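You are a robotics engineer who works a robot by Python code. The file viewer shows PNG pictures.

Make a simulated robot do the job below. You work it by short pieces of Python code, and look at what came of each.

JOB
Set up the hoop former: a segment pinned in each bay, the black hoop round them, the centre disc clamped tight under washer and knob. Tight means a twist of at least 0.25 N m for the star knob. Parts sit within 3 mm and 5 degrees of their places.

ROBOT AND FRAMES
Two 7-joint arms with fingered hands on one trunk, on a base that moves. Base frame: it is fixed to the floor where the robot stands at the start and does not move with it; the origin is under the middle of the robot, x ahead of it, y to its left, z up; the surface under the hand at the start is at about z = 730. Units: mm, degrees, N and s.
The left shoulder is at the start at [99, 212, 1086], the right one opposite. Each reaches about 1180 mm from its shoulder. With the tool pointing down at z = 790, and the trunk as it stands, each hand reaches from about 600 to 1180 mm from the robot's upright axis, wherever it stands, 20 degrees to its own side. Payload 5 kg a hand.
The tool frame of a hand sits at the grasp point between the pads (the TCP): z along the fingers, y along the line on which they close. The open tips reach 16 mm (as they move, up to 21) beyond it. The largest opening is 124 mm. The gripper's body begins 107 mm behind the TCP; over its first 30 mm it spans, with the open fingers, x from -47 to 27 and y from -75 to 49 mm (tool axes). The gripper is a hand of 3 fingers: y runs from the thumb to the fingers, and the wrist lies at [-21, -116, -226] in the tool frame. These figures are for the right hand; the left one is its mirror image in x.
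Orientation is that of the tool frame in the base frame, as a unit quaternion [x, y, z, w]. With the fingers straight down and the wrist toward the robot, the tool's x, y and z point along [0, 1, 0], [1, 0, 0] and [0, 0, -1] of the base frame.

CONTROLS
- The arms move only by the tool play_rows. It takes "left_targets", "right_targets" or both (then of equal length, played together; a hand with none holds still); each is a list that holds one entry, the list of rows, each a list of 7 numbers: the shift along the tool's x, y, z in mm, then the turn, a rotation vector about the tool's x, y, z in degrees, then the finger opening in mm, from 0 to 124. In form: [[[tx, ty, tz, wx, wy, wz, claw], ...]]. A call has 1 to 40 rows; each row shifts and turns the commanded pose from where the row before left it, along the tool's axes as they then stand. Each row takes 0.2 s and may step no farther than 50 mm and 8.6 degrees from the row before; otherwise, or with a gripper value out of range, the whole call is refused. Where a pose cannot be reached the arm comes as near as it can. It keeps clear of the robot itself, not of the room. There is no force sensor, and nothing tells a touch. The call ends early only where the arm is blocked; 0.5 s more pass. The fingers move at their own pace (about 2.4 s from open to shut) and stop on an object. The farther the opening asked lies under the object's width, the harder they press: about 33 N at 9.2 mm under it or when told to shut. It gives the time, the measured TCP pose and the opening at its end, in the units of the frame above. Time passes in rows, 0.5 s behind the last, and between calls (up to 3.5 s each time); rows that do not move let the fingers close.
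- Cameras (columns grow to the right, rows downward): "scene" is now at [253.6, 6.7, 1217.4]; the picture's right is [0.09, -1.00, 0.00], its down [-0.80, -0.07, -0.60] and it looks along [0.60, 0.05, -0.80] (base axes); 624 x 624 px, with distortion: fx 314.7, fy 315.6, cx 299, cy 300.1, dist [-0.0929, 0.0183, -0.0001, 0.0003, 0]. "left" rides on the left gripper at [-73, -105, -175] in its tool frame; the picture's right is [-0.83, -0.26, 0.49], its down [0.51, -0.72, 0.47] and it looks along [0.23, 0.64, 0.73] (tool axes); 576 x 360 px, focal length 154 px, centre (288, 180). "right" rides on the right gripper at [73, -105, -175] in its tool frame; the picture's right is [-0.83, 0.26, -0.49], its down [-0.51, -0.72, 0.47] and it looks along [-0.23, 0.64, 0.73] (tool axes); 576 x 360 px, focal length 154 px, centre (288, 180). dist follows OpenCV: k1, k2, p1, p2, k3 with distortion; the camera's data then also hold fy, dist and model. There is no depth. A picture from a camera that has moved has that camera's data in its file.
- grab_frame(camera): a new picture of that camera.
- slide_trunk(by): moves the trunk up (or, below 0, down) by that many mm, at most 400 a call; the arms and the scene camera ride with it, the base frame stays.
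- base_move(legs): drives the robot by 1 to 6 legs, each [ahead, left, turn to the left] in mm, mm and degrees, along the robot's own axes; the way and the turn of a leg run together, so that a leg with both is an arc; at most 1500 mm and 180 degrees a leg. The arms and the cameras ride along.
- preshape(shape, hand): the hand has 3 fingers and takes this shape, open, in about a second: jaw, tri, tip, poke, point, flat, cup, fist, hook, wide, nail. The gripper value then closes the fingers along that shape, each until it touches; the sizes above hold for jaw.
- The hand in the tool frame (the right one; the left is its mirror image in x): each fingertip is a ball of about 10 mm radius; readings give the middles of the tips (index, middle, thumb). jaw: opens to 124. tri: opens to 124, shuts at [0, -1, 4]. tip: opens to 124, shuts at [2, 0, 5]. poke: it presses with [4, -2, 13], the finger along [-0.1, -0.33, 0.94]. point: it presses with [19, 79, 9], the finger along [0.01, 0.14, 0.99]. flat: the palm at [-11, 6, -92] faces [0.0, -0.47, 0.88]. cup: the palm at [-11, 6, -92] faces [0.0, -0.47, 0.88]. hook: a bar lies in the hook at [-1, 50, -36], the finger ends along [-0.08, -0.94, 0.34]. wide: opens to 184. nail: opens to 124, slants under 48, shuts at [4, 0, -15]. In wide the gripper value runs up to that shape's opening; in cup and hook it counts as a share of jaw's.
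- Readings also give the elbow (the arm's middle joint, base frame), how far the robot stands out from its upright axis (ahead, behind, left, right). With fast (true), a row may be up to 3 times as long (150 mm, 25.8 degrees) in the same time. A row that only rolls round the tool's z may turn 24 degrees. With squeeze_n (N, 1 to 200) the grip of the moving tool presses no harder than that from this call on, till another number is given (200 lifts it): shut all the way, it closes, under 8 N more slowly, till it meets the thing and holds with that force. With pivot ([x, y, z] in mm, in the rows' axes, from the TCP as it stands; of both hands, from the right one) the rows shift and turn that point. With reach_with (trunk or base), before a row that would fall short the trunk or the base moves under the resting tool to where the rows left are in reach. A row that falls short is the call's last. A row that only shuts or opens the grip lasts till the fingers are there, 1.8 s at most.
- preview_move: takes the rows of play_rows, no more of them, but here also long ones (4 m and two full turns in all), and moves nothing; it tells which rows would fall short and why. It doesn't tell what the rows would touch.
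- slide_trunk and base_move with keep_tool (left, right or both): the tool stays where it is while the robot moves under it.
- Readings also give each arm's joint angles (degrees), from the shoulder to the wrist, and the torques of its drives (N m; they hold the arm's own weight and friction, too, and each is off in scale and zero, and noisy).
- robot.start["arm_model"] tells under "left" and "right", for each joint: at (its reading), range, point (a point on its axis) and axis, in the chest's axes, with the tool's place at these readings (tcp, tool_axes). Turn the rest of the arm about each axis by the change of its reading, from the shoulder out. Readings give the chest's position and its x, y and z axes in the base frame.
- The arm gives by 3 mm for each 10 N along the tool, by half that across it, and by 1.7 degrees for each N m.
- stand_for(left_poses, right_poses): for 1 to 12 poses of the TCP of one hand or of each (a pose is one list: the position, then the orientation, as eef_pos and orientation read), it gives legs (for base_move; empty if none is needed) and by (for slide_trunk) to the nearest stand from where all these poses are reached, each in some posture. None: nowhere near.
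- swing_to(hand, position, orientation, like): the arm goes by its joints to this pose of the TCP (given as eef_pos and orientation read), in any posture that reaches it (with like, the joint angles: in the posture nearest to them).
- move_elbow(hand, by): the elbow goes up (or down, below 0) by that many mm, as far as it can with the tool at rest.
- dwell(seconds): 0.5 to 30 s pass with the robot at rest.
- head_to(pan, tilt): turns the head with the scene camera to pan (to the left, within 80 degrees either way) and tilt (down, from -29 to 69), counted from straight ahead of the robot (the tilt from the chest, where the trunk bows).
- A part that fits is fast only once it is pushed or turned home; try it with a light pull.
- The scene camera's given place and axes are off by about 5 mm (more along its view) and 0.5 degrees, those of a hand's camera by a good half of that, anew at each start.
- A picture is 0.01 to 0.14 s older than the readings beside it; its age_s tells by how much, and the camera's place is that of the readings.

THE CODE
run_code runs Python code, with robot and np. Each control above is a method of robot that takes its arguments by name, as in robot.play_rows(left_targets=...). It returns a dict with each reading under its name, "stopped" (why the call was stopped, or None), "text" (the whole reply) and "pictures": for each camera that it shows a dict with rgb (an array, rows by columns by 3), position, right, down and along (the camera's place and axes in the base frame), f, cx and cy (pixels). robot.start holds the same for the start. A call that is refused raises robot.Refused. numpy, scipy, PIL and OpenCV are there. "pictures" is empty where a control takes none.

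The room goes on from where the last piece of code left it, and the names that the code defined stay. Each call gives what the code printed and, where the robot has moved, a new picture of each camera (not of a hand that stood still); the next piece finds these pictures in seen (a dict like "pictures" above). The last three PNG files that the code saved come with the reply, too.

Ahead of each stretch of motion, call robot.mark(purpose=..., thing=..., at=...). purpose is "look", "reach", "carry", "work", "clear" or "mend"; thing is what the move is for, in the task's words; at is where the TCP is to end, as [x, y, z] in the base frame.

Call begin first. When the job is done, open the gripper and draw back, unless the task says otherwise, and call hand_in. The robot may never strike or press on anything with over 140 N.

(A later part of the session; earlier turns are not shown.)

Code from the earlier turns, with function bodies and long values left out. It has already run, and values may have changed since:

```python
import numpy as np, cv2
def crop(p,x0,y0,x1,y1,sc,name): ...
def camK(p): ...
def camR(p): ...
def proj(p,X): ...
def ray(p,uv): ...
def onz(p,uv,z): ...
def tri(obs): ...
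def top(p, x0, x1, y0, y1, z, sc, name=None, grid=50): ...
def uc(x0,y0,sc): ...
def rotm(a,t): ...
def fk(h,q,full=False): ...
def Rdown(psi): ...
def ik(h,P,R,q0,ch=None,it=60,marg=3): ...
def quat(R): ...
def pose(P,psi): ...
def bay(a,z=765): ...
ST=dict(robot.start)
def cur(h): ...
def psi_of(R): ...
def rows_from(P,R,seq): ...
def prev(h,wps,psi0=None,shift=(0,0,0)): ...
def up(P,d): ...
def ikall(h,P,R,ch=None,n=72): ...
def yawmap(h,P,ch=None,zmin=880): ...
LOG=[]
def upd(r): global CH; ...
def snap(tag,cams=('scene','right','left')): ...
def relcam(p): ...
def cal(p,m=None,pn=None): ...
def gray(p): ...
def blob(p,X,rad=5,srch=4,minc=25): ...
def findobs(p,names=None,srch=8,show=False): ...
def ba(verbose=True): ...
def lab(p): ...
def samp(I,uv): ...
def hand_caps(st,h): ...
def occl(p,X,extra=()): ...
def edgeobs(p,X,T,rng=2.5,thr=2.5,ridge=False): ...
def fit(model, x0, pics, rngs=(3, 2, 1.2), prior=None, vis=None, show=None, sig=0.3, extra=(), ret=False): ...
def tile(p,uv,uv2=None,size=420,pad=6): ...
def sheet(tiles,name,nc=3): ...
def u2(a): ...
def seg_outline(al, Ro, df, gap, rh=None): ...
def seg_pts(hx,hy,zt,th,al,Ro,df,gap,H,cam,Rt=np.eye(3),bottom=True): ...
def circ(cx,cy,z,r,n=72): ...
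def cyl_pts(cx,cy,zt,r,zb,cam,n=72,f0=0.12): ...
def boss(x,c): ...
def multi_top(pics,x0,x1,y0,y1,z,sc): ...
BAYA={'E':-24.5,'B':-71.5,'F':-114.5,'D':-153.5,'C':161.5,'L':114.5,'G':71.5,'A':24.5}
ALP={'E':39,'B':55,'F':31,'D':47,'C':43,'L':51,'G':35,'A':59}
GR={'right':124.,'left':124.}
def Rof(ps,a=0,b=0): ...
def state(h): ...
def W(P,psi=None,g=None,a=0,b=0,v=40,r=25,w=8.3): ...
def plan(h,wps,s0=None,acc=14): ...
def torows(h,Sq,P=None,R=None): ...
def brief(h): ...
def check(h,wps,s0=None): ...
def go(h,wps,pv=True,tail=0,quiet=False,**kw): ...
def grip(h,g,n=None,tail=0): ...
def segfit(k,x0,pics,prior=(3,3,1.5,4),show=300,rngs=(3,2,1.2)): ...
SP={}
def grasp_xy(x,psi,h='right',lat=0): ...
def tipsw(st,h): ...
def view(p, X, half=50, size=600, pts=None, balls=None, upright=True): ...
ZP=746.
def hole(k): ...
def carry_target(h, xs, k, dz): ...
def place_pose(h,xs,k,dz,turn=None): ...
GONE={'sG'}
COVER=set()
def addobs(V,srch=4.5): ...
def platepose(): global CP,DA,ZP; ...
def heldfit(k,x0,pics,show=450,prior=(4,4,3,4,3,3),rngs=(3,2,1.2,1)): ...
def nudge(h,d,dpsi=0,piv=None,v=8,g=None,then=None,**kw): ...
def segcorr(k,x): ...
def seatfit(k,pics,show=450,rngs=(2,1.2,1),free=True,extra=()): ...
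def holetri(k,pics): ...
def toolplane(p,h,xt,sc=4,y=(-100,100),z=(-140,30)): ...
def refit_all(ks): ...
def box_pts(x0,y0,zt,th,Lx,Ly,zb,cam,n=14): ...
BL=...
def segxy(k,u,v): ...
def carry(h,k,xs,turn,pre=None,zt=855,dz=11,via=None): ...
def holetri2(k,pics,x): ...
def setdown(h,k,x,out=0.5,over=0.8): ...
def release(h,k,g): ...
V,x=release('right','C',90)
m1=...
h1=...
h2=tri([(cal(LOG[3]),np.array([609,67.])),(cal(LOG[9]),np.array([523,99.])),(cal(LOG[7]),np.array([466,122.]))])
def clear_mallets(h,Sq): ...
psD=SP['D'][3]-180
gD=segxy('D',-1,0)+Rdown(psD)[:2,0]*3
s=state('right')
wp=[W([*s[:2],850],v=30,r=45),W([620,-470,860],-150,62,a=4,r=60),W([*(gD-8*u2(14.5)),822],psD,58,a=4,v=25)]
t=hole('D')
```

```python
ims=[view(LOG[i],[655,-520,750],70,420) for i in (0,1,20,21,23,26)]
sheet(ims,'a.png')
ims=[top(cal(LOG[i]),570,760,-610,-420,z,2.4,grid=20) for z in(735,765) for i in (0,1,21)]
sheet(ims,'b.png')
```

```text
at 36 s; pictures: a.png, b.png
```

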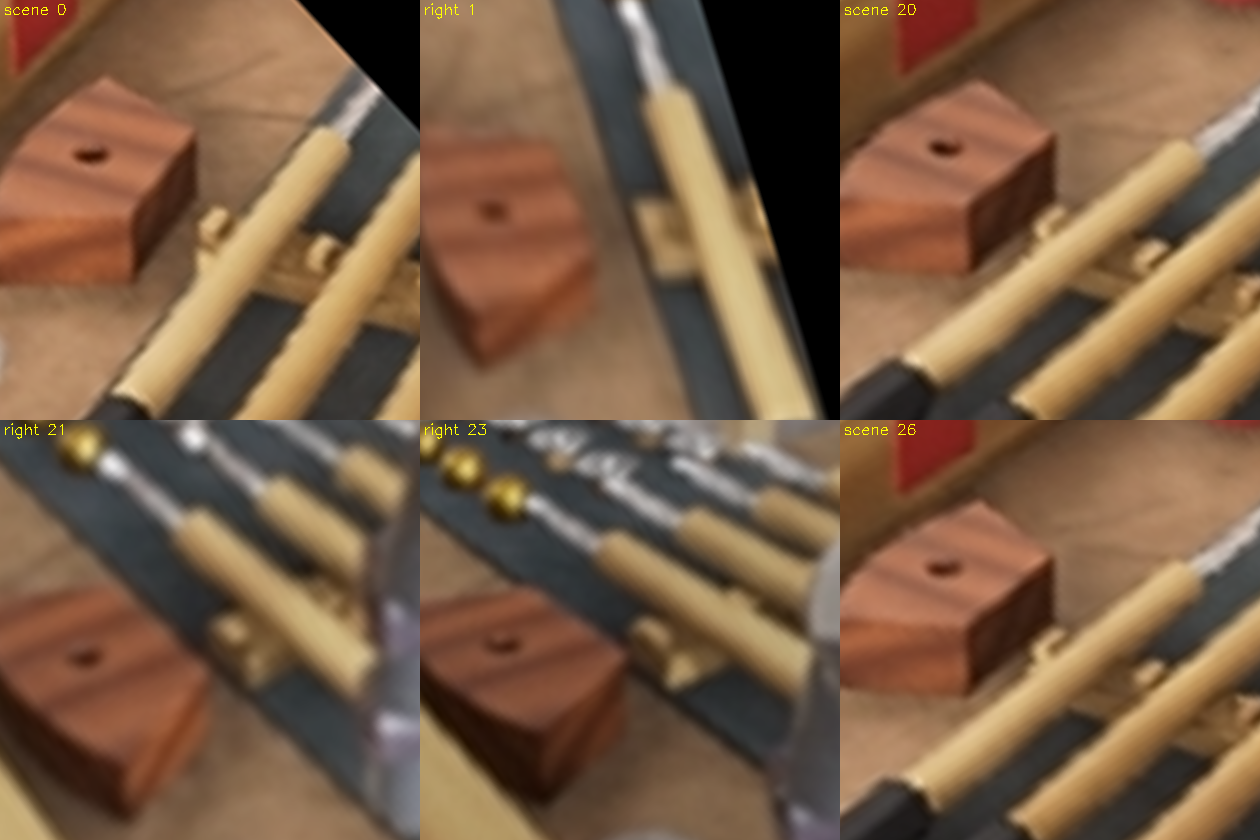

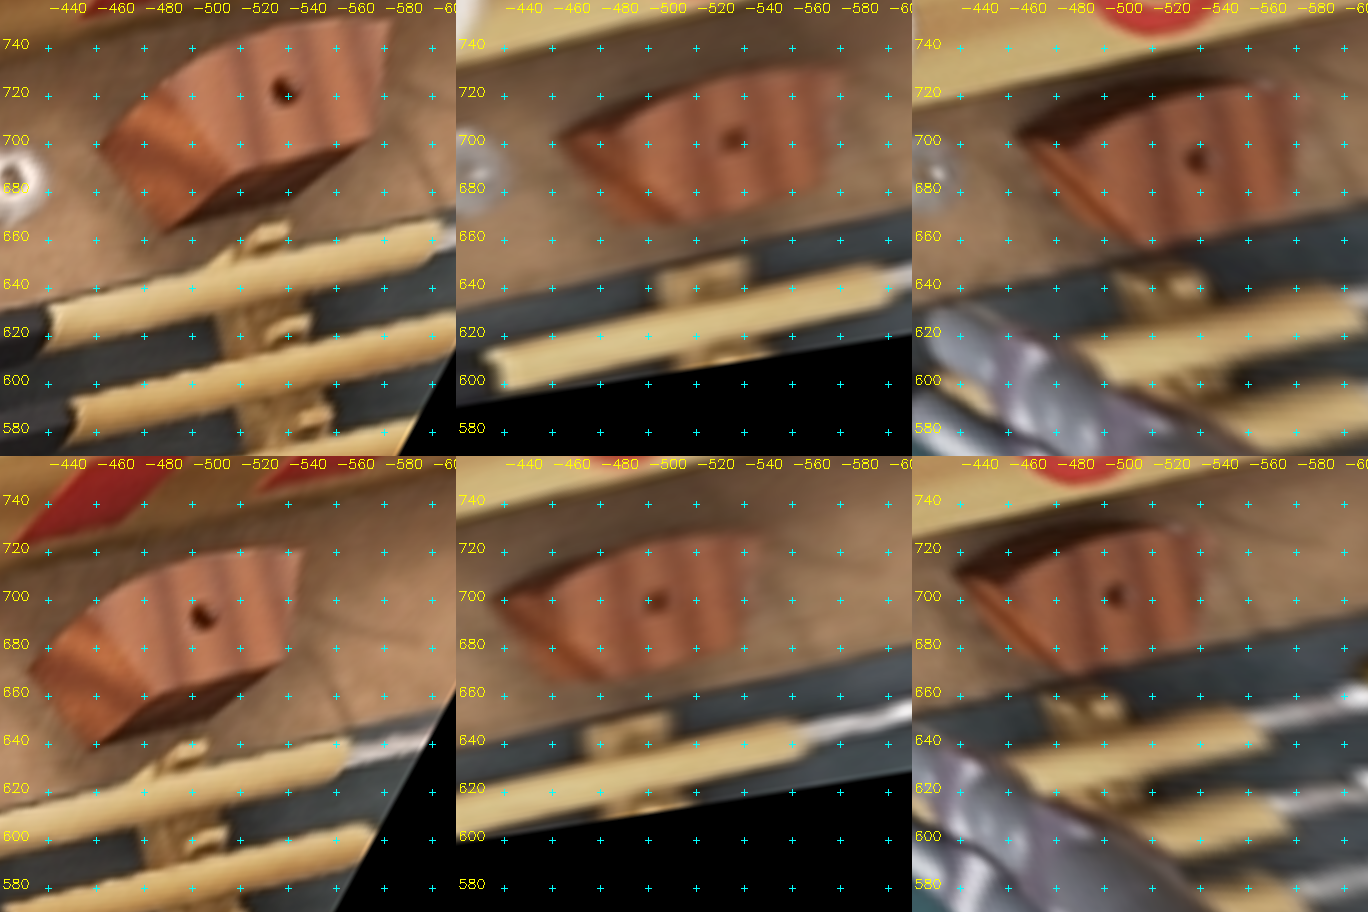

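```python
s=state('right');gD=segxy('D',-1,0)
robot.mark(purpose='reach',thing='segment',at=[*gD,755])
wp=[W([*s[:2],850],v=30,r=45),W([620,-470,860],-150,110,a=3,r=60),W([*(gD-12*u2(14.5)),835],psD,120,a=3,v=25)]
print(clear_mallets('right',plan('right',wp)))
go('right',wp,quiet=True)
r=upd(robot.preshape(shape='tip',hand='right'));GR['right']=124;brief('right')
V=snap('hoverD',('scene','right'));addobs(V);ba(False);platepose();refit_all('D')
x=seatfit('C',[V['scene'],LOG[28],LOG[29]]);holetri('C',[V['scene']])
sheet([toolplane(V['scene'],'right',0,sc=3.5),cv2.resize(view(V['right'],[690,-515,800],90),(700,595))],'a.png')
```

```text
(array([ 24.9,  65.2, 180.2,  81.1, 240.2]), array([32, 32, 32, 32, 32]))
right t 44.1 state [ 687.  -516.6  835.  -165.5    2.8    0.1] w 112.0 tips [[1.1, 66.2, 5.3], [-13.0, -3.8, -53.2], [-0.3, -72.3, 2.2]] q [136.2, 37.1, -120.1, 47.0, 106.9, -112.3, 170.3] tq [49.94, -0.72, 9.98, -4.32, -0.23, -1.5, 0.15] elb [345.3, -474.5, 1137.2]
median px 0.11 bad []
plate [523.2 108.6] 746.2 dang 0.01
D [ 700.  -512.6  757.9   14.6] (858, 0.9) [ 0.1 -0.1 -0.3]
C off [-0.6  0.9] rad,tan 0.8 -0.6 dz 0.2 dth -2.6 tilt [-3.2  1.1] sd [0.5 0.6 0.7 0.9 1.2 0.4] (82, 0.91)
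  scene [-0.3 -0.1  0. ]
at 44 s; pictures: scene, right, a.png
```

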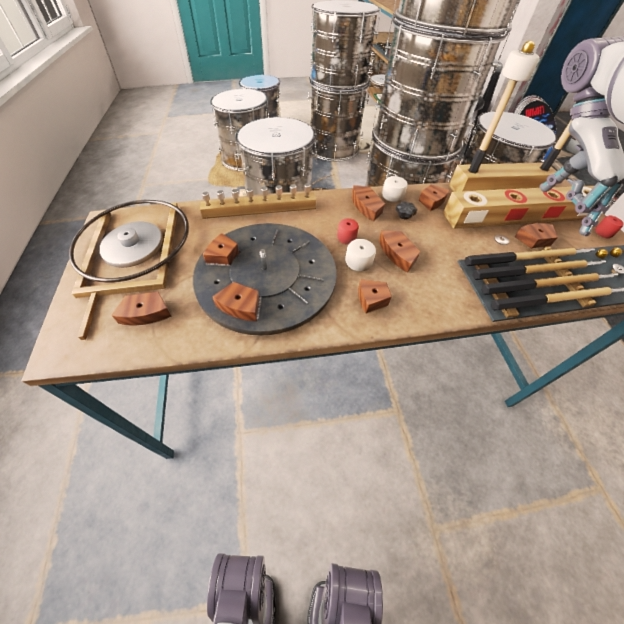

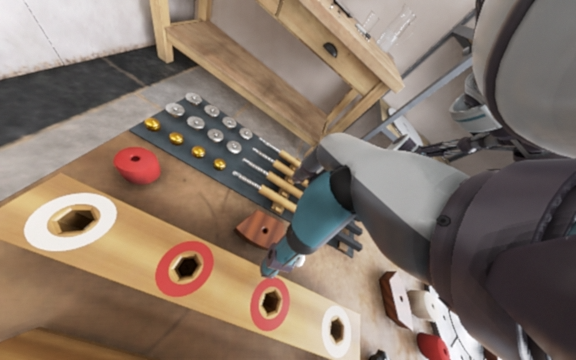

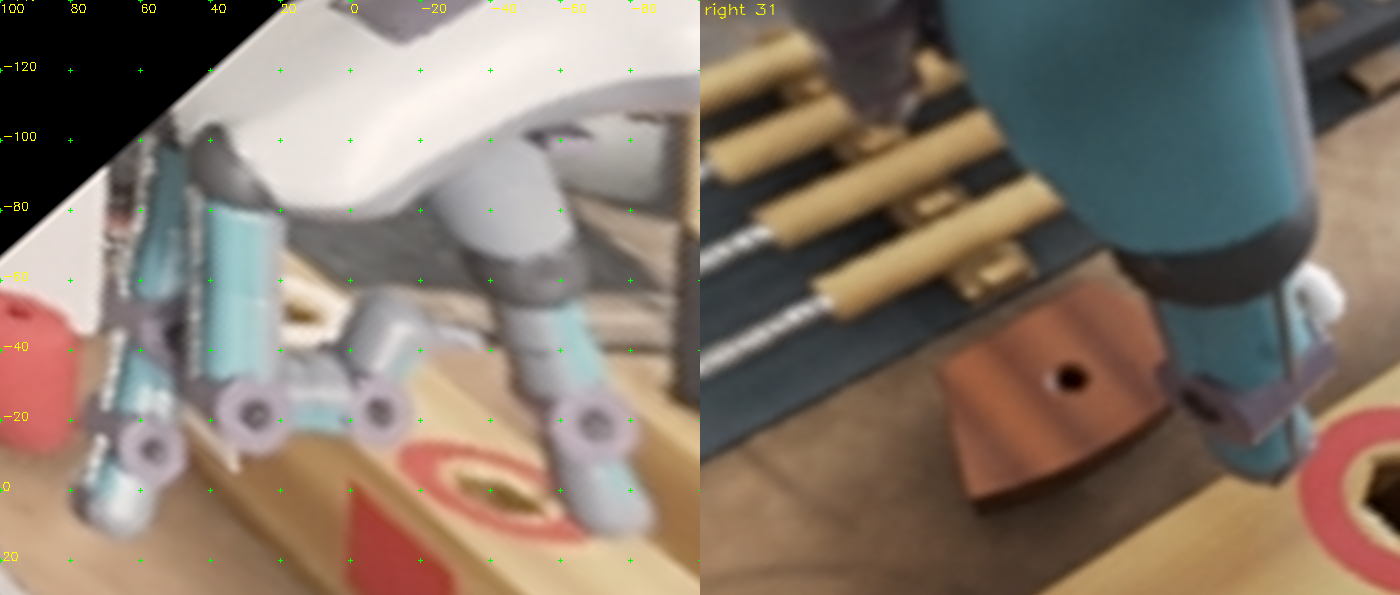

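```python
def seg_overlay(k,pose=None,n=1):
    x=np.r_[hole(k),ZP+27.6,BAYA[k]] if pose is None else pose
    X,T,v=seg_pts(*x[:4],ALP[k],122,70,2,27.6,np.array([105,6,1217.]));return X[v][::2]
c=np.r_[hole('C'),760]
sheet([view(V['scene'],c,60,450),view(V['scene'],c,60,450,pts=seg_overlay('C')),view(LOG[26],c,60,450),view(LOG[29],c,60,450),view(LOG[27],c,60,450),view(LOG[28],c,60,450)],'a.png')
x=heldfit('C',[*hole('C'),ZP+27.6,161.5],[V['scene'],LOG[28],LOG[29]],rngs=(2,1.2,1))
```

```text
fit [430.7 139.8 773.7 160.8  -1.9   0.1] [0.4 0.5 0.5 0.6 0.9 0.3] (123, 0.92) | bottom off xy [-0.6 -0.5] rad,tan 0.4 0.7 height -0.1 dth -0.7
at 44 s; pictures: a.png
```

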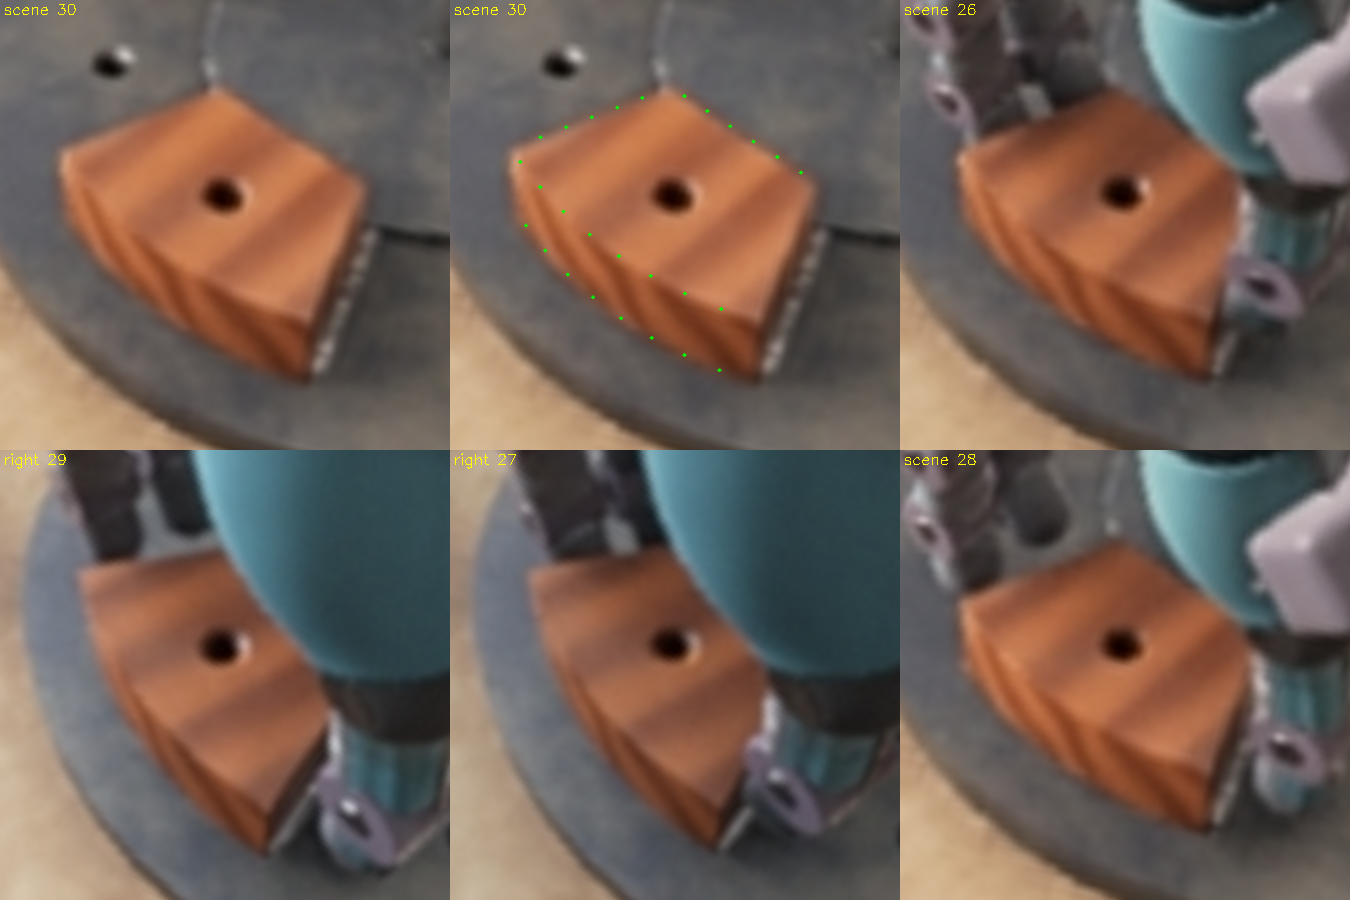

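```python
gD=segxy('D',-2.5,0)
go('right',[W([*gD,812],psD,56,a=3,v=8)],tail=1)
V=snap('lowD',('scene','right'));addobs(V);ba(False);refit_all('D')
BL,sd,q=fit(lambda x,c:box_pts(*x,730.3,c),BL,[LOG[i] for i in(0,1,3,4,6,20,21,23,31)]+[V['right']],show=450,rngs=(3,2,1.2),prior=[5,5,5,3,5,40]);print(BL,sd,q)
n=u2(BL[3]);print('block face from D hole',(BL[:2]-SP['D'][:2])@n,'from TCP',(BL[:2]-state('right')[:2])@n,'tips in D frame',(tipsw(ST,'right')[:,:2]-SP['D'][:2])@np.array([u2(14.6),u2(104.6)]).T)
sheet([toolplane(V['scene'],'right',0,sc=3.5),cv2.resize(view(V['right'],[700,-515,790],70,balls=tipsw(ST,'right')),(700,595))],'a.png')
```

```text
right t 48.2 state [ 697.  -514.1  813.  -165.5    2.8    0.1] w 57.9 tips [[1.0, 36.4, 5.0], [-13.3, -3.7, -57.3], [0.1, -41.1, 4.1]] q [133.6, 35.0, -119.5, 43.0, 106.4, -111.5, 168.8] tq [53.6, 0.26, 10.58, -5.28, -0.14, -1.27, 0.37] elb [357.3, -462.1, 1124.8]
median px 0.1 bad []
D [ 700.4 -512.3  758.    14.5] (966, 0.9) [ 0.2 -0.1 -0.3]
[ 713.1 -314.8  792.7   13.    60.7  401.8] [0.1 0.1 0.1 0.  0.1 0.2] (474, 0.78)
block face from D hole 56.6743683295626 from TCP 60.37928807715871 tips in D frame [[-39.8  -1.9]
 [ -2.9  12.5]
 [ 37.5  -1. ]]
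at 48 s; pictures: scene, right, a.png
```

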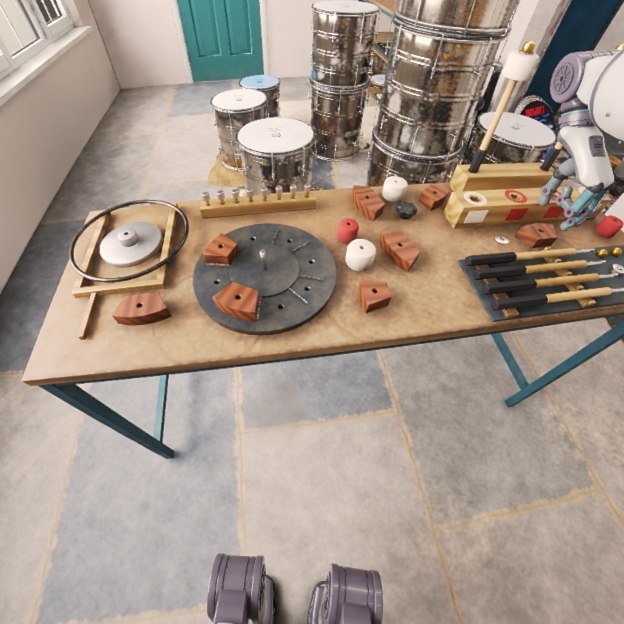

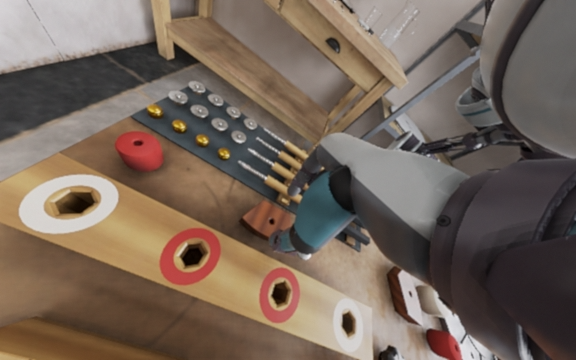

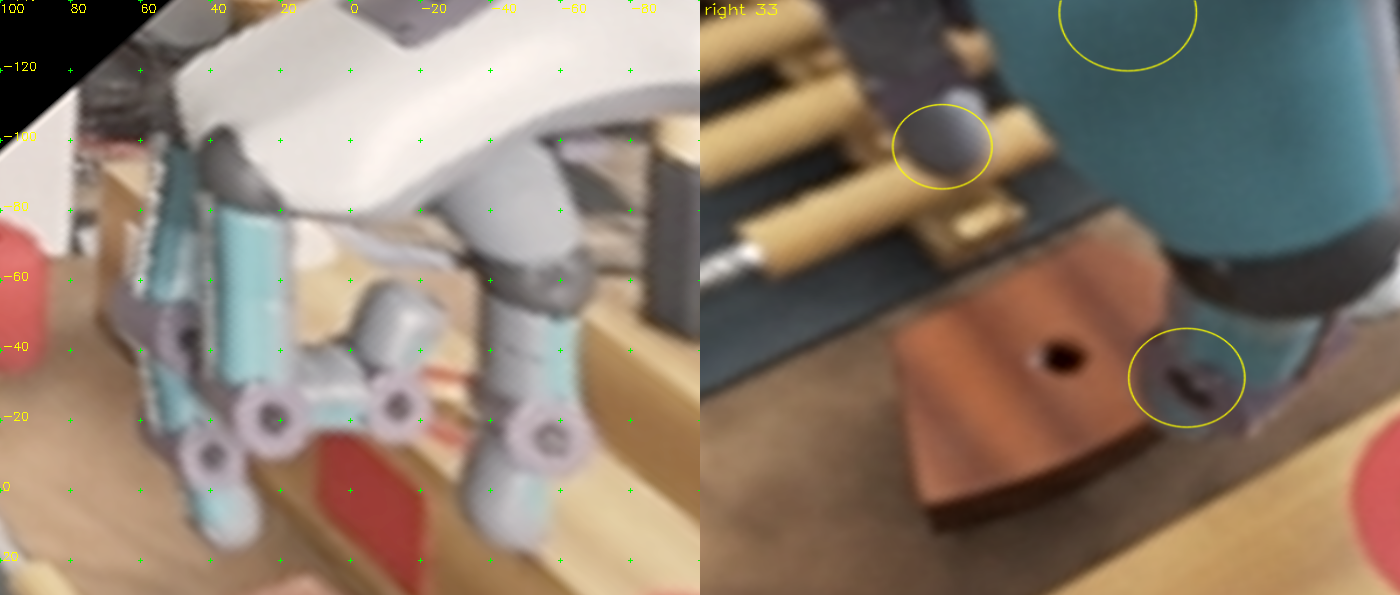

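```python
GONE.add('sD');tq0=np.array(ST['right_joint torques'])
nudge('right',np.r_[-0.8*u2(14.6)+1.3*u2(104.6),-4],g=52.5,v=3,then=None,quiet=True) if False else None
s=state('right');p=s[:2]-0.8*u2(14.6)+1.3*u2(104.6)
go('right',[W([*p,806],s[3],52.5,s[4],s[5],v=4,r=2),W([*p,754],None,None,s[4],s[5],v=10)])
print(np.array(ST['right_joint torques'])-tq0)
V=snap('atD',('scene','right'));addobs(V)
x,sd,q=segfit('D',SP['D'],list(V.values()),show=400);print(x,sd,q,SP['D'])
print('tips in D frame',(tipsw(ST,'right')[:,:2]-SP['D'][:2])@np.array([u2(14.6),u2(104.6)]).T,tipsw(ST,'right')[:,2])
sheet([view(p,[*gD,765],60,500,balls=tipsw(ST,'right')[[0,2]]) for p in V.values()],'a.png')
```

```text
right t 50.2 state [ 696.6 -511.6  753.  -165.5    3.1    0.2] w 53.7 tips [[-0.1, 36.0, 5.1], [-13.3, -3.7, -57.3], [0.4, -37.8, 2.8]] q [129.2, 34.3, -119.5, 41.7, 106.5, -107.2, 168.8] tq [51.89, 0.28, 9.83, -5.15, -0.15, -1.3, 0.38] elb [361.9, -457.5, 1091.4]
[-1.7  0.  -0.8  0.1 -0.  -0.   0. ]
[ 700.  -512.1  757.6   15.3] [0.1 0.1 0.2 0.3] (74, 0.82) [ 700.4 -512.3  758.    14.5]
tips in D frame [[-39.2   1.7]
 [ -2.9  15.2]
 [ 34.4   1.2]] [746.  810.4 752.2]
at 50 s; pictures: scene, right, a.png
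```

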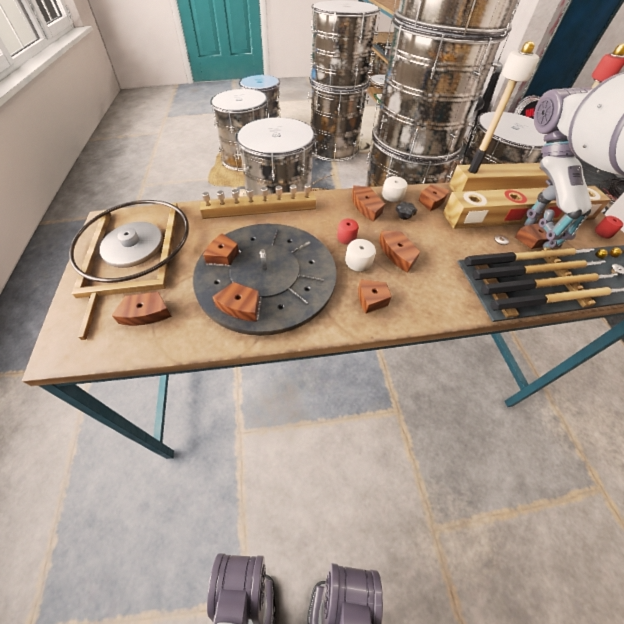

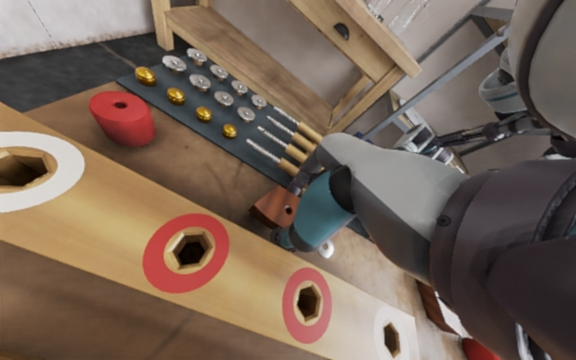

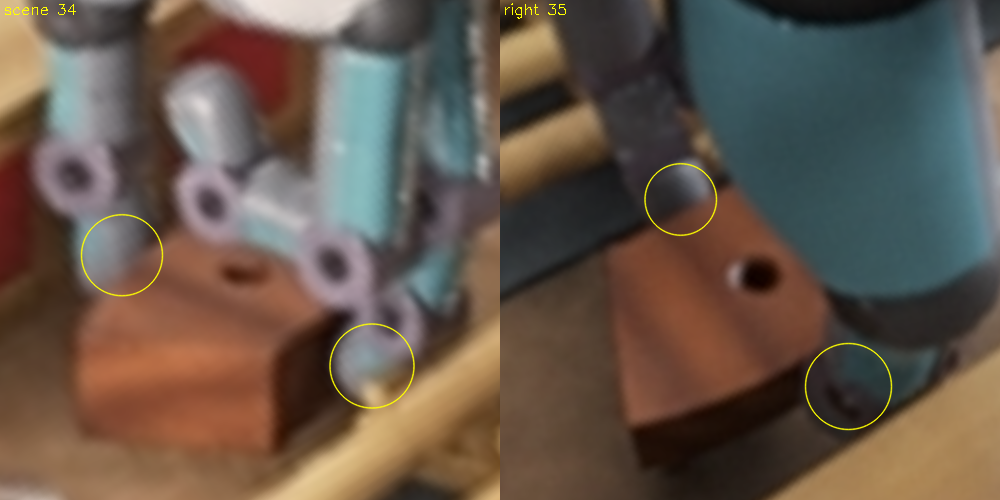

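```python
grip('right',30,20,tail=1)
V=snap('gripD',('scene','right'));addobs(V)
xs,sd,q=segfit('D',SP['D'],list(V.values()),show=400);print(xs,sd,q,SP['D'])
s=state('right');A_=s[4]
t,ps=place_pose('right',xs,'D',12,192);print(t,ps)
wp=[W([*(s[:2]-1.5*u2(14.6)),790],a=A_,v=12,r=10),W([*(s[:2]-5*u2(14.6)),830],a=A_,v=22,r=15),W([610,-450,862],-150,a=A_,r=60),W([*t[:2],850],ps,a=A_,r=30),W(t,a=A_,v=18)]
print(clear_mallets('right',plan('right',wp)));print(check('right',wp))
assert 42<ST['right_width']<52
robot.mark(purpose='carry',thing='segment',at=[*t[:2],t[2]-12])
go('right',wp)
def over(h,k,dz):
    COVER.add('h'+k)
    V=snap('over'+k,('scene',h));addobs(V,5.5);ba(False);platepose()
    x=heldfit(k,[*hole(k),ZP+27.6+dz+1,BAYA[k]],list(V.values()),rngs=(4,3,2,1.2,1));sheet(fit.tiles,'a.png');holetri2(k,V.values(),x)
    return V,x
V,x=over('right','D',12)
```

```text
right t 51.7 state [ 696.5 -511.1  753.2 -165.5    3.1    0.2] w 46.3 tips [[-0.3, 32.5, 5.2], [-13.4, -3.3, -67.2], [-0.2, -33.2, 3.2]] q [129.3, 34.3, -119.5, 41.8, 106.5, -107.2, 168.9] tq [51.29, 1.69, 9.52, -5.06, -0.25, -1.32, 0.3] elb [361.9, -457.5, 1091.4]
[ 698.6 -512.4  758.    15.3] [0.1 0.1 0.2 0.4] (70, 0.87) [ 700.4 -512.3  758.    14.5]
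[438.7  64.4 781. ] 25.69433434692064
(array([ 13.1,  67.2, 178.7,  77.5, 230.3]), array([2, 3, 4, 4, 0]))
every row is in reach
right t 58.6 state [439.2  64.5 782.8  25.7   2.8   0.4] w 46.0 tips [[-0.3, 32.5, 5.2], [-13.4, -2.3, -71.3], [-0.2, -33.2, 3.2]] q [139.9, 28.4, -115.1, 128.7, 51.2, -61.7, 88.4] tq [38.87, 0.81, 16.31, 1.45, -1.14, -0.37, 0.15] elb [374.1, -409.3, 1179.3]
median px 0.1 bad []
plate [523.2 108.8] 746.2 dang 0.04
fit [ 438.8   65.4  787.2 -153.9   -0.3    0.3] [0.4 0.1 0.6 0.4 0.7 0.4] (65, 0.97) | bottom off xy [ 2.2 -0.3] rad,tan -1.8 1.2 height 13.4 dth -0.5
 hole vs fit scene [-1.4  2.9  0. ]
 hole vs fit right [0.8 0.3 0. ]
  tri [-5.3  1.5  7. ]
at 59 s; pictures: scene, right, a.png
```

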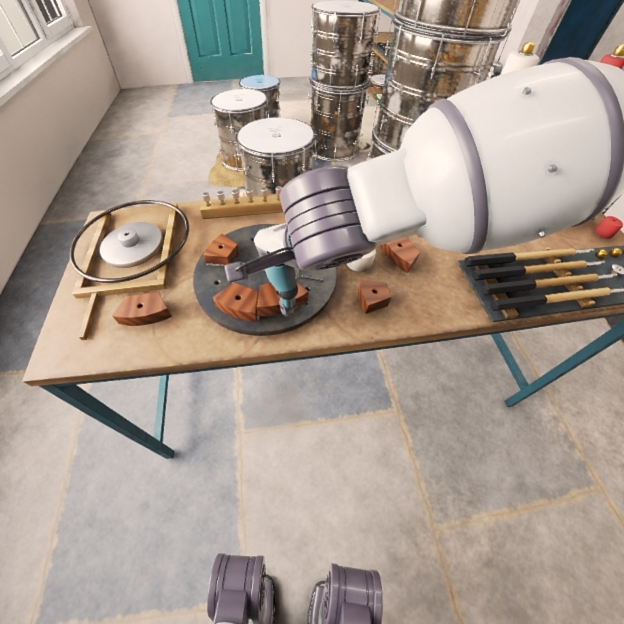

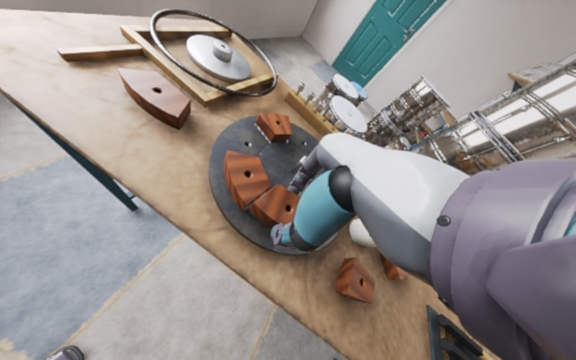

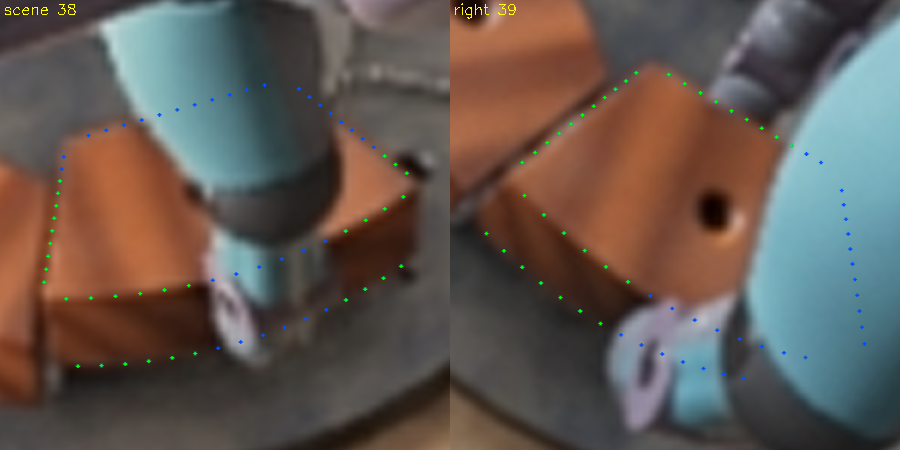

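```python
V,x=setdown('right','D',x,out=0.3)
if abs(x[2]-ZP-27.6)<1.3 and np.linalg.norm(x[:2]-hole('D'))<1.6:
    V,x=release('right','D',68);sheet(fit.tiles,'b.png');seatfit('C',[V['scene'],V['right'],LOG[39],LOG[30]])
```

```text
right t 59.7 state [436.8  63.5 769.2  26.3   3.    0.4] w 46.0 tips [[-0.3, 32.5, 5.2], [-13.4, -2.3, -71.3], [-0.2, -33.2, 3.2]] q [138.5, 28.4, -115.5, 128.7, 49.3, -61.6, 88.6] tq [39.03, 1.91, 15.29, 0.96, -0.97, -0.23, 0.26] elb [378.4, -412.3, 1167.0]
dtq [ 0.2  1.1 -1.  -0.5  0.2  0.1  0.1]
median px 0.1 bad []
plate [523.3 108.9] 746.1 dang 0.03
D off [-1.8 -0.6] rad,tan 1.8 -0.2 dz 1.9 dth -0.3 tilt [-0.6  0.8] sd [0.6 0.2 0.9 0.5 0.7 0.6] (45, 0.96)
  right [ 0.2 -0.1  0. ]
at 60 s; pictures: scene, right, a.png
```

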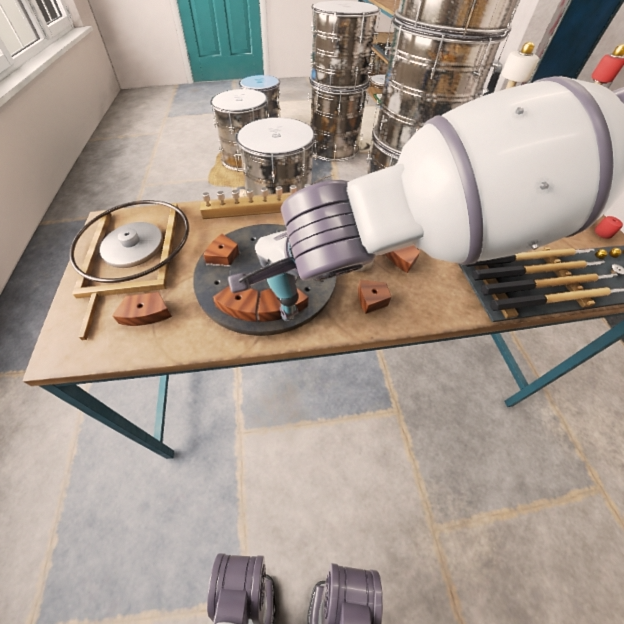

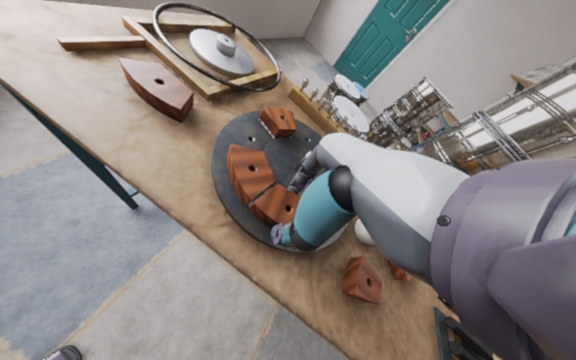

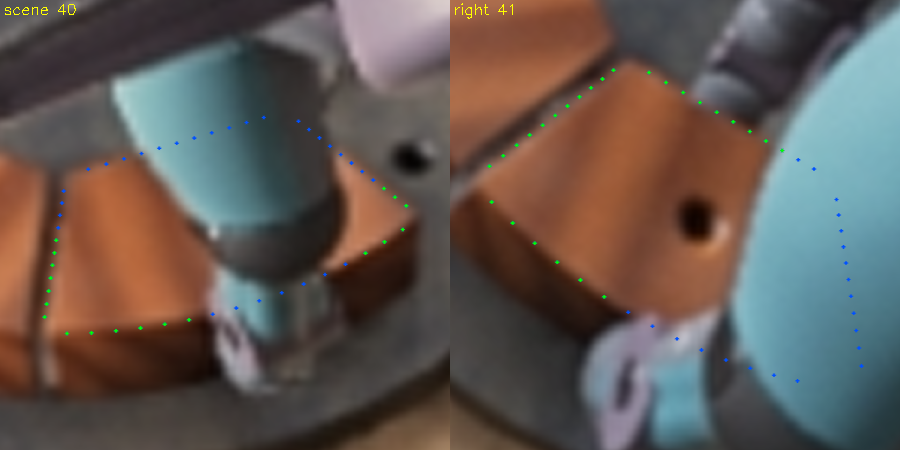

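```python
V,x=release('right','D',68)
refit_all('FBAE')
psF=SP['F'][3]-180;gF=grasp_xy(SP['F'],psF);s=state('right');print(psF,gF)
robot.mark(purpose='reach',thing='segment',at=[*gF,754])
wp=[W([*s[:2],815],a=s[4],v=25,r=25),W([*gF,830],psF,100,r=10)]
print(check('right',wp+[W([*gF,754])]))
go('right',wp)
V=snap('hoverF',('scene','right'));addobs(V);ba(False);platepose();refit_all('F')
x=seatfit('D',[V['scene'],LOG[-3],LOG[-4],V['right']]);holetri('D',[V['scene'],LOG[-3]]);TL=fit.tiles
x=seatfit('C',[V['scene'],LOG[-3],LOG[39],LOG[29]]);holetri('C',[V['scene'],LOG[-3]]);sheet(TL[:1]+fit.tiles[:2],'a.png')
```

```text
right t 61.2 state [436.8  63.5 769.7  26.3   2.8   0.6] w 68.5 tips [[0.1, 43.5, 4.5], [-13.2, -3.6, -58.7], [-0.1, -45.0, 2.9]] q [138.5, 28.5, -115.5, 128.7, 49.3, -61.6, 88.6] tq [38.06, 1.19, 14.26, 0.08, -0.9, -0.2, 0.46] elb [378.4, -412.3, 1167.0]
median px 0.1 bad []
plate [523.3 108.9] 746.1 dang 0.02
D off [-2.4 -1.1] rad,tan 2.6 -0.0 dz 2.4 dth -0.4 tilt [0.5 0.1] sd [0.5 0.2 0.8 0.5 0.8 0.6] (45, 0.96)
  scene [-3.6  0.1  0. ]
  right [-0.3 -0.8  0. ]
  tri [-2.5 -0.3  0.9]
F [ 480.6 -106.8  758.1  101.5] (1594, 0.92) [-0.3  1.  -0.4]
B [ 611.2 -168.1  758.1  119. ] (1200, 0.89) [ 0.3  1.1 -0.6]
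A [ 773.1 -106.   757.6  115.6] (1035, 0.91) [-1.3  1.3  0.6]
E [ 816.3 -280.4  757.1 -131.4] (766, 0.94) [-0.7  1.3 -0. ]
-78.53507383031884 [ 483.7 -107.2]
every row is in reach
right t 64.9 state [ 484.7 -105.6  831.8  -78.8   -0.5    0.1] w 101.3 tips [[0.3, 60.0, 4.4], [-12.5, -4.2, -57.8], [0.7, -61.0, 4.7]] q [145.7, 26.9, -115.7, 117.8, 88.4, -103.8, 164.7] tq [41.34, 2.18, 15.11, -0.55, -0.37, -1.42, 0.63] elb [370.5, -399.2, 1220.7]
median px 0.1 bad []
plate [523.2 109.1] 746.2 dang 0.01
F [ 480.6 -106.5  758.1  101.5] (1700, 0.91) [-0.3  1.  -0.5]
D off [-1.3 -0.8] rad,tan 1.5 0.1 dz 1.0 dth -0.4 tilt [ 0.  -0.7] sd [0.1 0.1 0.2 0.3 0.4 0.4] (107, 0.95)
  scene [-0.4 -0.8  0. ]
  right [-0.2 -0.7  0. ]
  tri [ 0.3 -0.7 -0.9]
C off [-0.5  1.2] rad,tan 0.8 -1.0 dz 0.0 dth -2.4 tilt [-3.5  0.6] sd [0.4 0.6 0.6 0.8 1.1 0.4] (120, 0.97)
  scene [-0.1  0.1  0. ]
  right [-0.8 -0.   0. ]
  tri [-4.  -1.6  5.2]
at 65 s; pictures: scene, right, a.png
```

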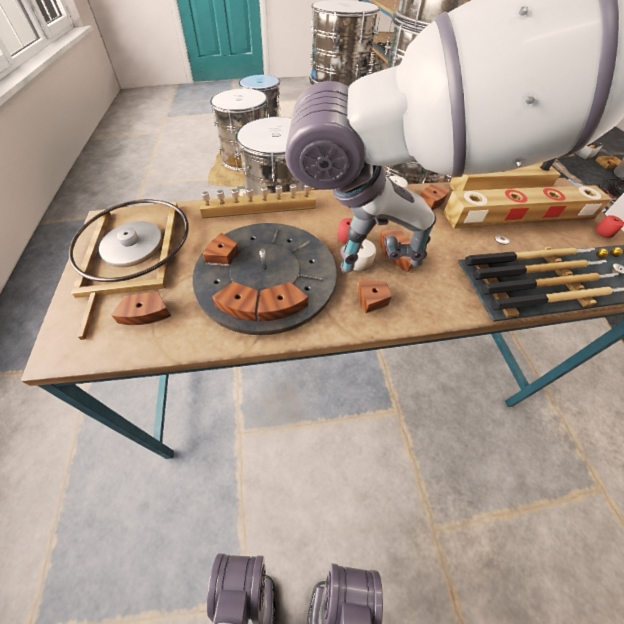

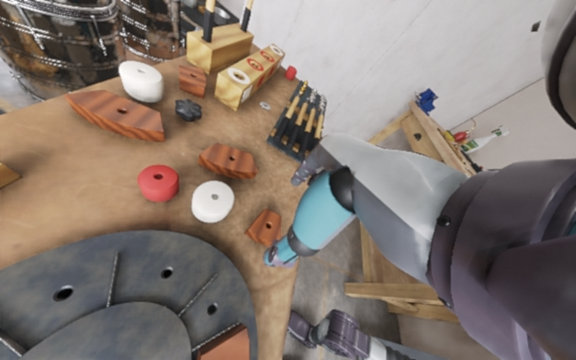

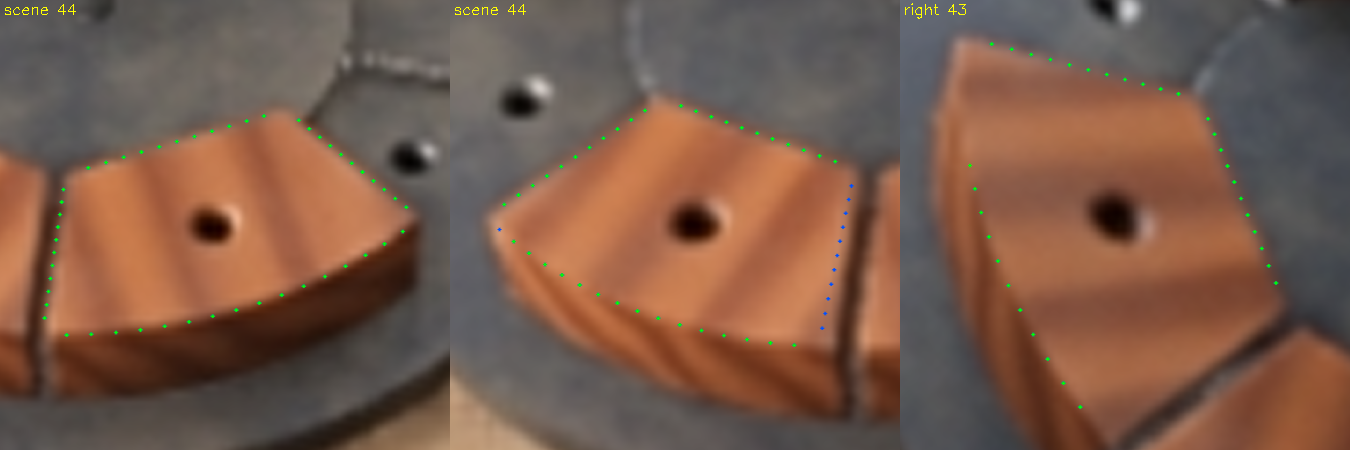

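```python
def pick(h,k,psi,g=None,op=68,z=753,n=20):
    GONE.add('s'+k);g=segxy(k,-1,0) if g is None else g
    go(h,[W([*g,783],psi,op,v=20,r=10),W([*g,z],v=12)],quiet=True)
    grip(h,25,n,tail=1)
    V=snap('grip'+k,('scene',h));addobs(V)
    xs,sd,q=segfit(k,SP[k],list(V.values()),show=400,prior=(3,3,.3,5));print(xs,sd,q,SP[k]);return xs
def carry(h,k,xs,turn,via=None,zt=850,dz=12,out=2.5):
    t,ps=place_pose(h,xs,k,dz,turn);s=state(h);t[:2]+=out*u2(BAYA[k])
    wp=[W([*s[:2],zt],v=25,r=45)]+(via or [])+[W([*t[:2],zt-5],ps,r=30),W(t,v=18)]
    robot.mark(purpose='carry',thing='segment',at=[*t[:2],t[2]-dz])
    go(h,wp)
    COVER.add('h'+k)
    V=snap('over'+k,('scene',h));addobs(V,5.5);ba(False);platepose()
    z0=xs[2]+state(h)[2]-s[2];print('expected top',z0)
    x=heldfit(k,[*(hole(k)+out*u2(BAYA[k])),z0,BAYA[k]],list(V.values()),rngs=(4,3,2,1.2,1),prior=(4,4,.7,4,1,1));sheet(fit.tiles,'a.png');holetri2(k,V.values(),x)
    return V,x
xs=pick('right','F',psF)
assert 42<ST['right_width']<52
V,x=carry('right','F',xs,144,zt=835)
```

```text
right t 68.1 state [ 479.7 -108.1  751.3  -78.6    0.     0. ] w 44.3 tips [[1.5, 31.9, 4.3], [-13.2, -5.1, -65.9], [-0.3, -33.6, 4.1]] q [141.0, 25.9, -119.4, 117.6, 83.1, -100.0, 167.9] tq [41.94, -0.35, 14.32, -0.61, -0.27, -1.35, 0.42] elb [387.6, -393.9, 1172.1]
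[ 481.4 -106.9  757.8  102.5] [0.3 0.2 0.3 0.4] (60, 0.9) [ 480.6 -106.5  758.1  101.5]
right t 73.2 state [483.3  17.9 779.   64.6  -0.1   0.4] w 43.8 tips [[1.5, 31.9, 4.3], [-13.0, -2.3, -71.1], [0.5, -33.4, 4.8]] q [142.4, 38.2, -120.6, 119.9, 76.2, -30.8, 24.1] tq [41.42, 0.78, 18.35, -0.02, -0.17, 0.76, 0.29] elb [329.0, -485.3, 1184.3]
median px 0.1 bad [((21, 'sB'), np.float64(1.1))]
plate [523.4 109. ] 745.9 dang -0.0
expected top 785.5483153373191
fit [ 483.1   16.   786.  -115.2   -0.8   -2.3] [0.5 0.2 0.5 0.6 0.5 0.5] (59, 0.86) | bottom off xy [ 1.  -5.1] rad,tan 4.2 3.1 height 12.5 dth -0.7
 hole vs fit scene [-3.2  2.1  0. ]
 hole vs fit right [-3.6  1.3  0. ]
  tri [-2.6  2.  -1.1]
at 73 s; pictures: scene, right, a.png
```

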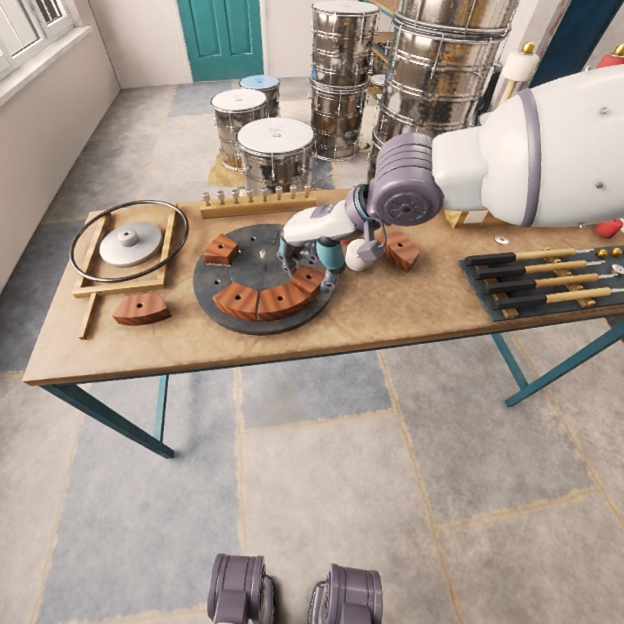

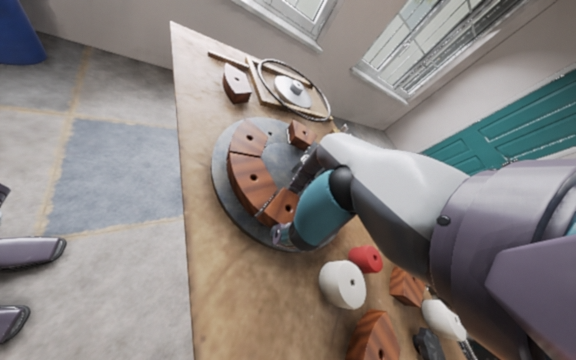

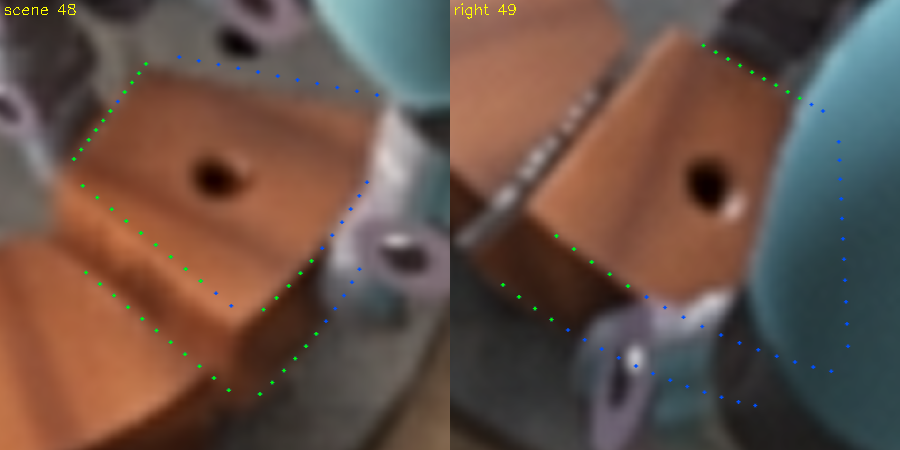

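```python
def heldfit2(k,z0,pics,out=2.5):
    X=np.r_[hole(k)+out*u2(BAYA[k])+[-.4,.8],z0-.6];E=[]
    for p in pics:
        if p['cam']=='scene' and occl(p,X[None])[0] and len(pics)>1: 
            print(' scene hole maybe hidden')
        uv=blob(p,X,srch=6)
        if uv is not None: E.append(onz(cal(p),uv,X[2])[:2]+[.4,-.8]);print(' hole',p['cam'],E[-1]-hole(k))
    c=E[-1] if len(E)==1 or np.linalg.norm(E[0]-E[-1])>2 else np.mean(E,0)
    x=heldfit(k,[*c,z0,BAYA[k]],pics,rngs=(1.6,1.2,1),prior=(.3,.3,.5,3,.7,.7));sheet(fit.tiles,'a.png');return x
x=heldfit2('F',785.5,list(V.values()))
```

```text
hole scene [-2.8 -2.7]
 hole right [-3.3 -3.2]
fit [ 479.9   18.1  785.2 -116.    -0.2   -0.8] [0.2 0.2 0.3 0.5 0.4 0.4] (61, 0.89) | bottom off xy [-2.9 -2.8] rad,tan 3.7 -1.5 height 11.7 dth -1.5
at 73 s; pictures: a.png
```

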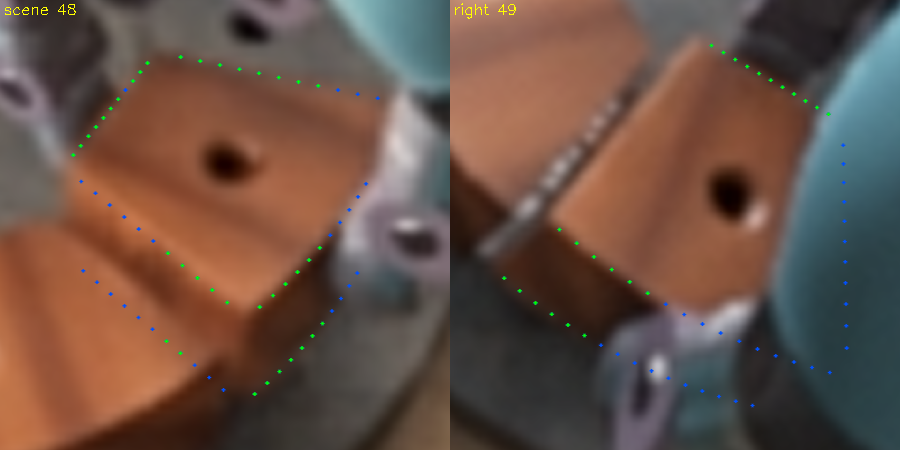

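```python
def setdown(h,k,x,out=0.2,over=0.8):
    e,hh,dth=segcorr(k,x);tq0=np.array(ST[h+'_joint torques']);z0=state(h)[2]
    nudge(h,np.r_[e+out*u2(BAYA[k]),-(hh-6.5)],dth,piv=x,then=np.array([0,0,-6.5-over]),v=5)
    print('dtq',np.array(ST[h+'_joint torques'])-tq0,'dz',state(h)[2]-z0,'wanted',-hh)
    V=snap('set'+k,('scene',h));addobs(V);ba(False);platepose()
    x=heldfit2(k,ZP+27.6,list(V.values()),out=0);return V,x
V,x=setdown('right','F',x)
```

```text
right t 74.2 state [485.3  22.2 767.8  66.2  -0.    0.4] w 43.8 tips [[1.5, 31.9, 4.3], [-13.0, -2.3, -71.1], [0.5, -33.4, 4.8]] q [141.3, 37.4, -120.7, 118.5, 77.3, -29.7, 21.2] tq [41.77, -1.28, 17.52, 0.93, -0.08, 0.92, 0.4] elb [337.6, -478.7, 1172.8]
dtq [ 0.4 -2.1 -0.8  1.   0.1  0.2  0.1] dz -11.200000000000045 wanted -11.661286487297502
median px 0.1 bad [((21, 'sB'), np.float64(1.2)), ((50, 'hB'), np.float64(1.4))]
plate [523.4 109. ] 745.9 dang -0.0
 hole scene [0.5 1. ]
 hole right [0.3 0.6]
fit [ 483.4   21.7  773.5 -113.4    0.7   -0.2] [0.2 0.1 0.3 0.5 0.4 0.4] (62, 0.94) | bottom off xy [0.3 1.4] rad,tan -1.4 -0.3 height 0.1 dth 1.1
at 74 s; pictures: scene, right, a.png
```

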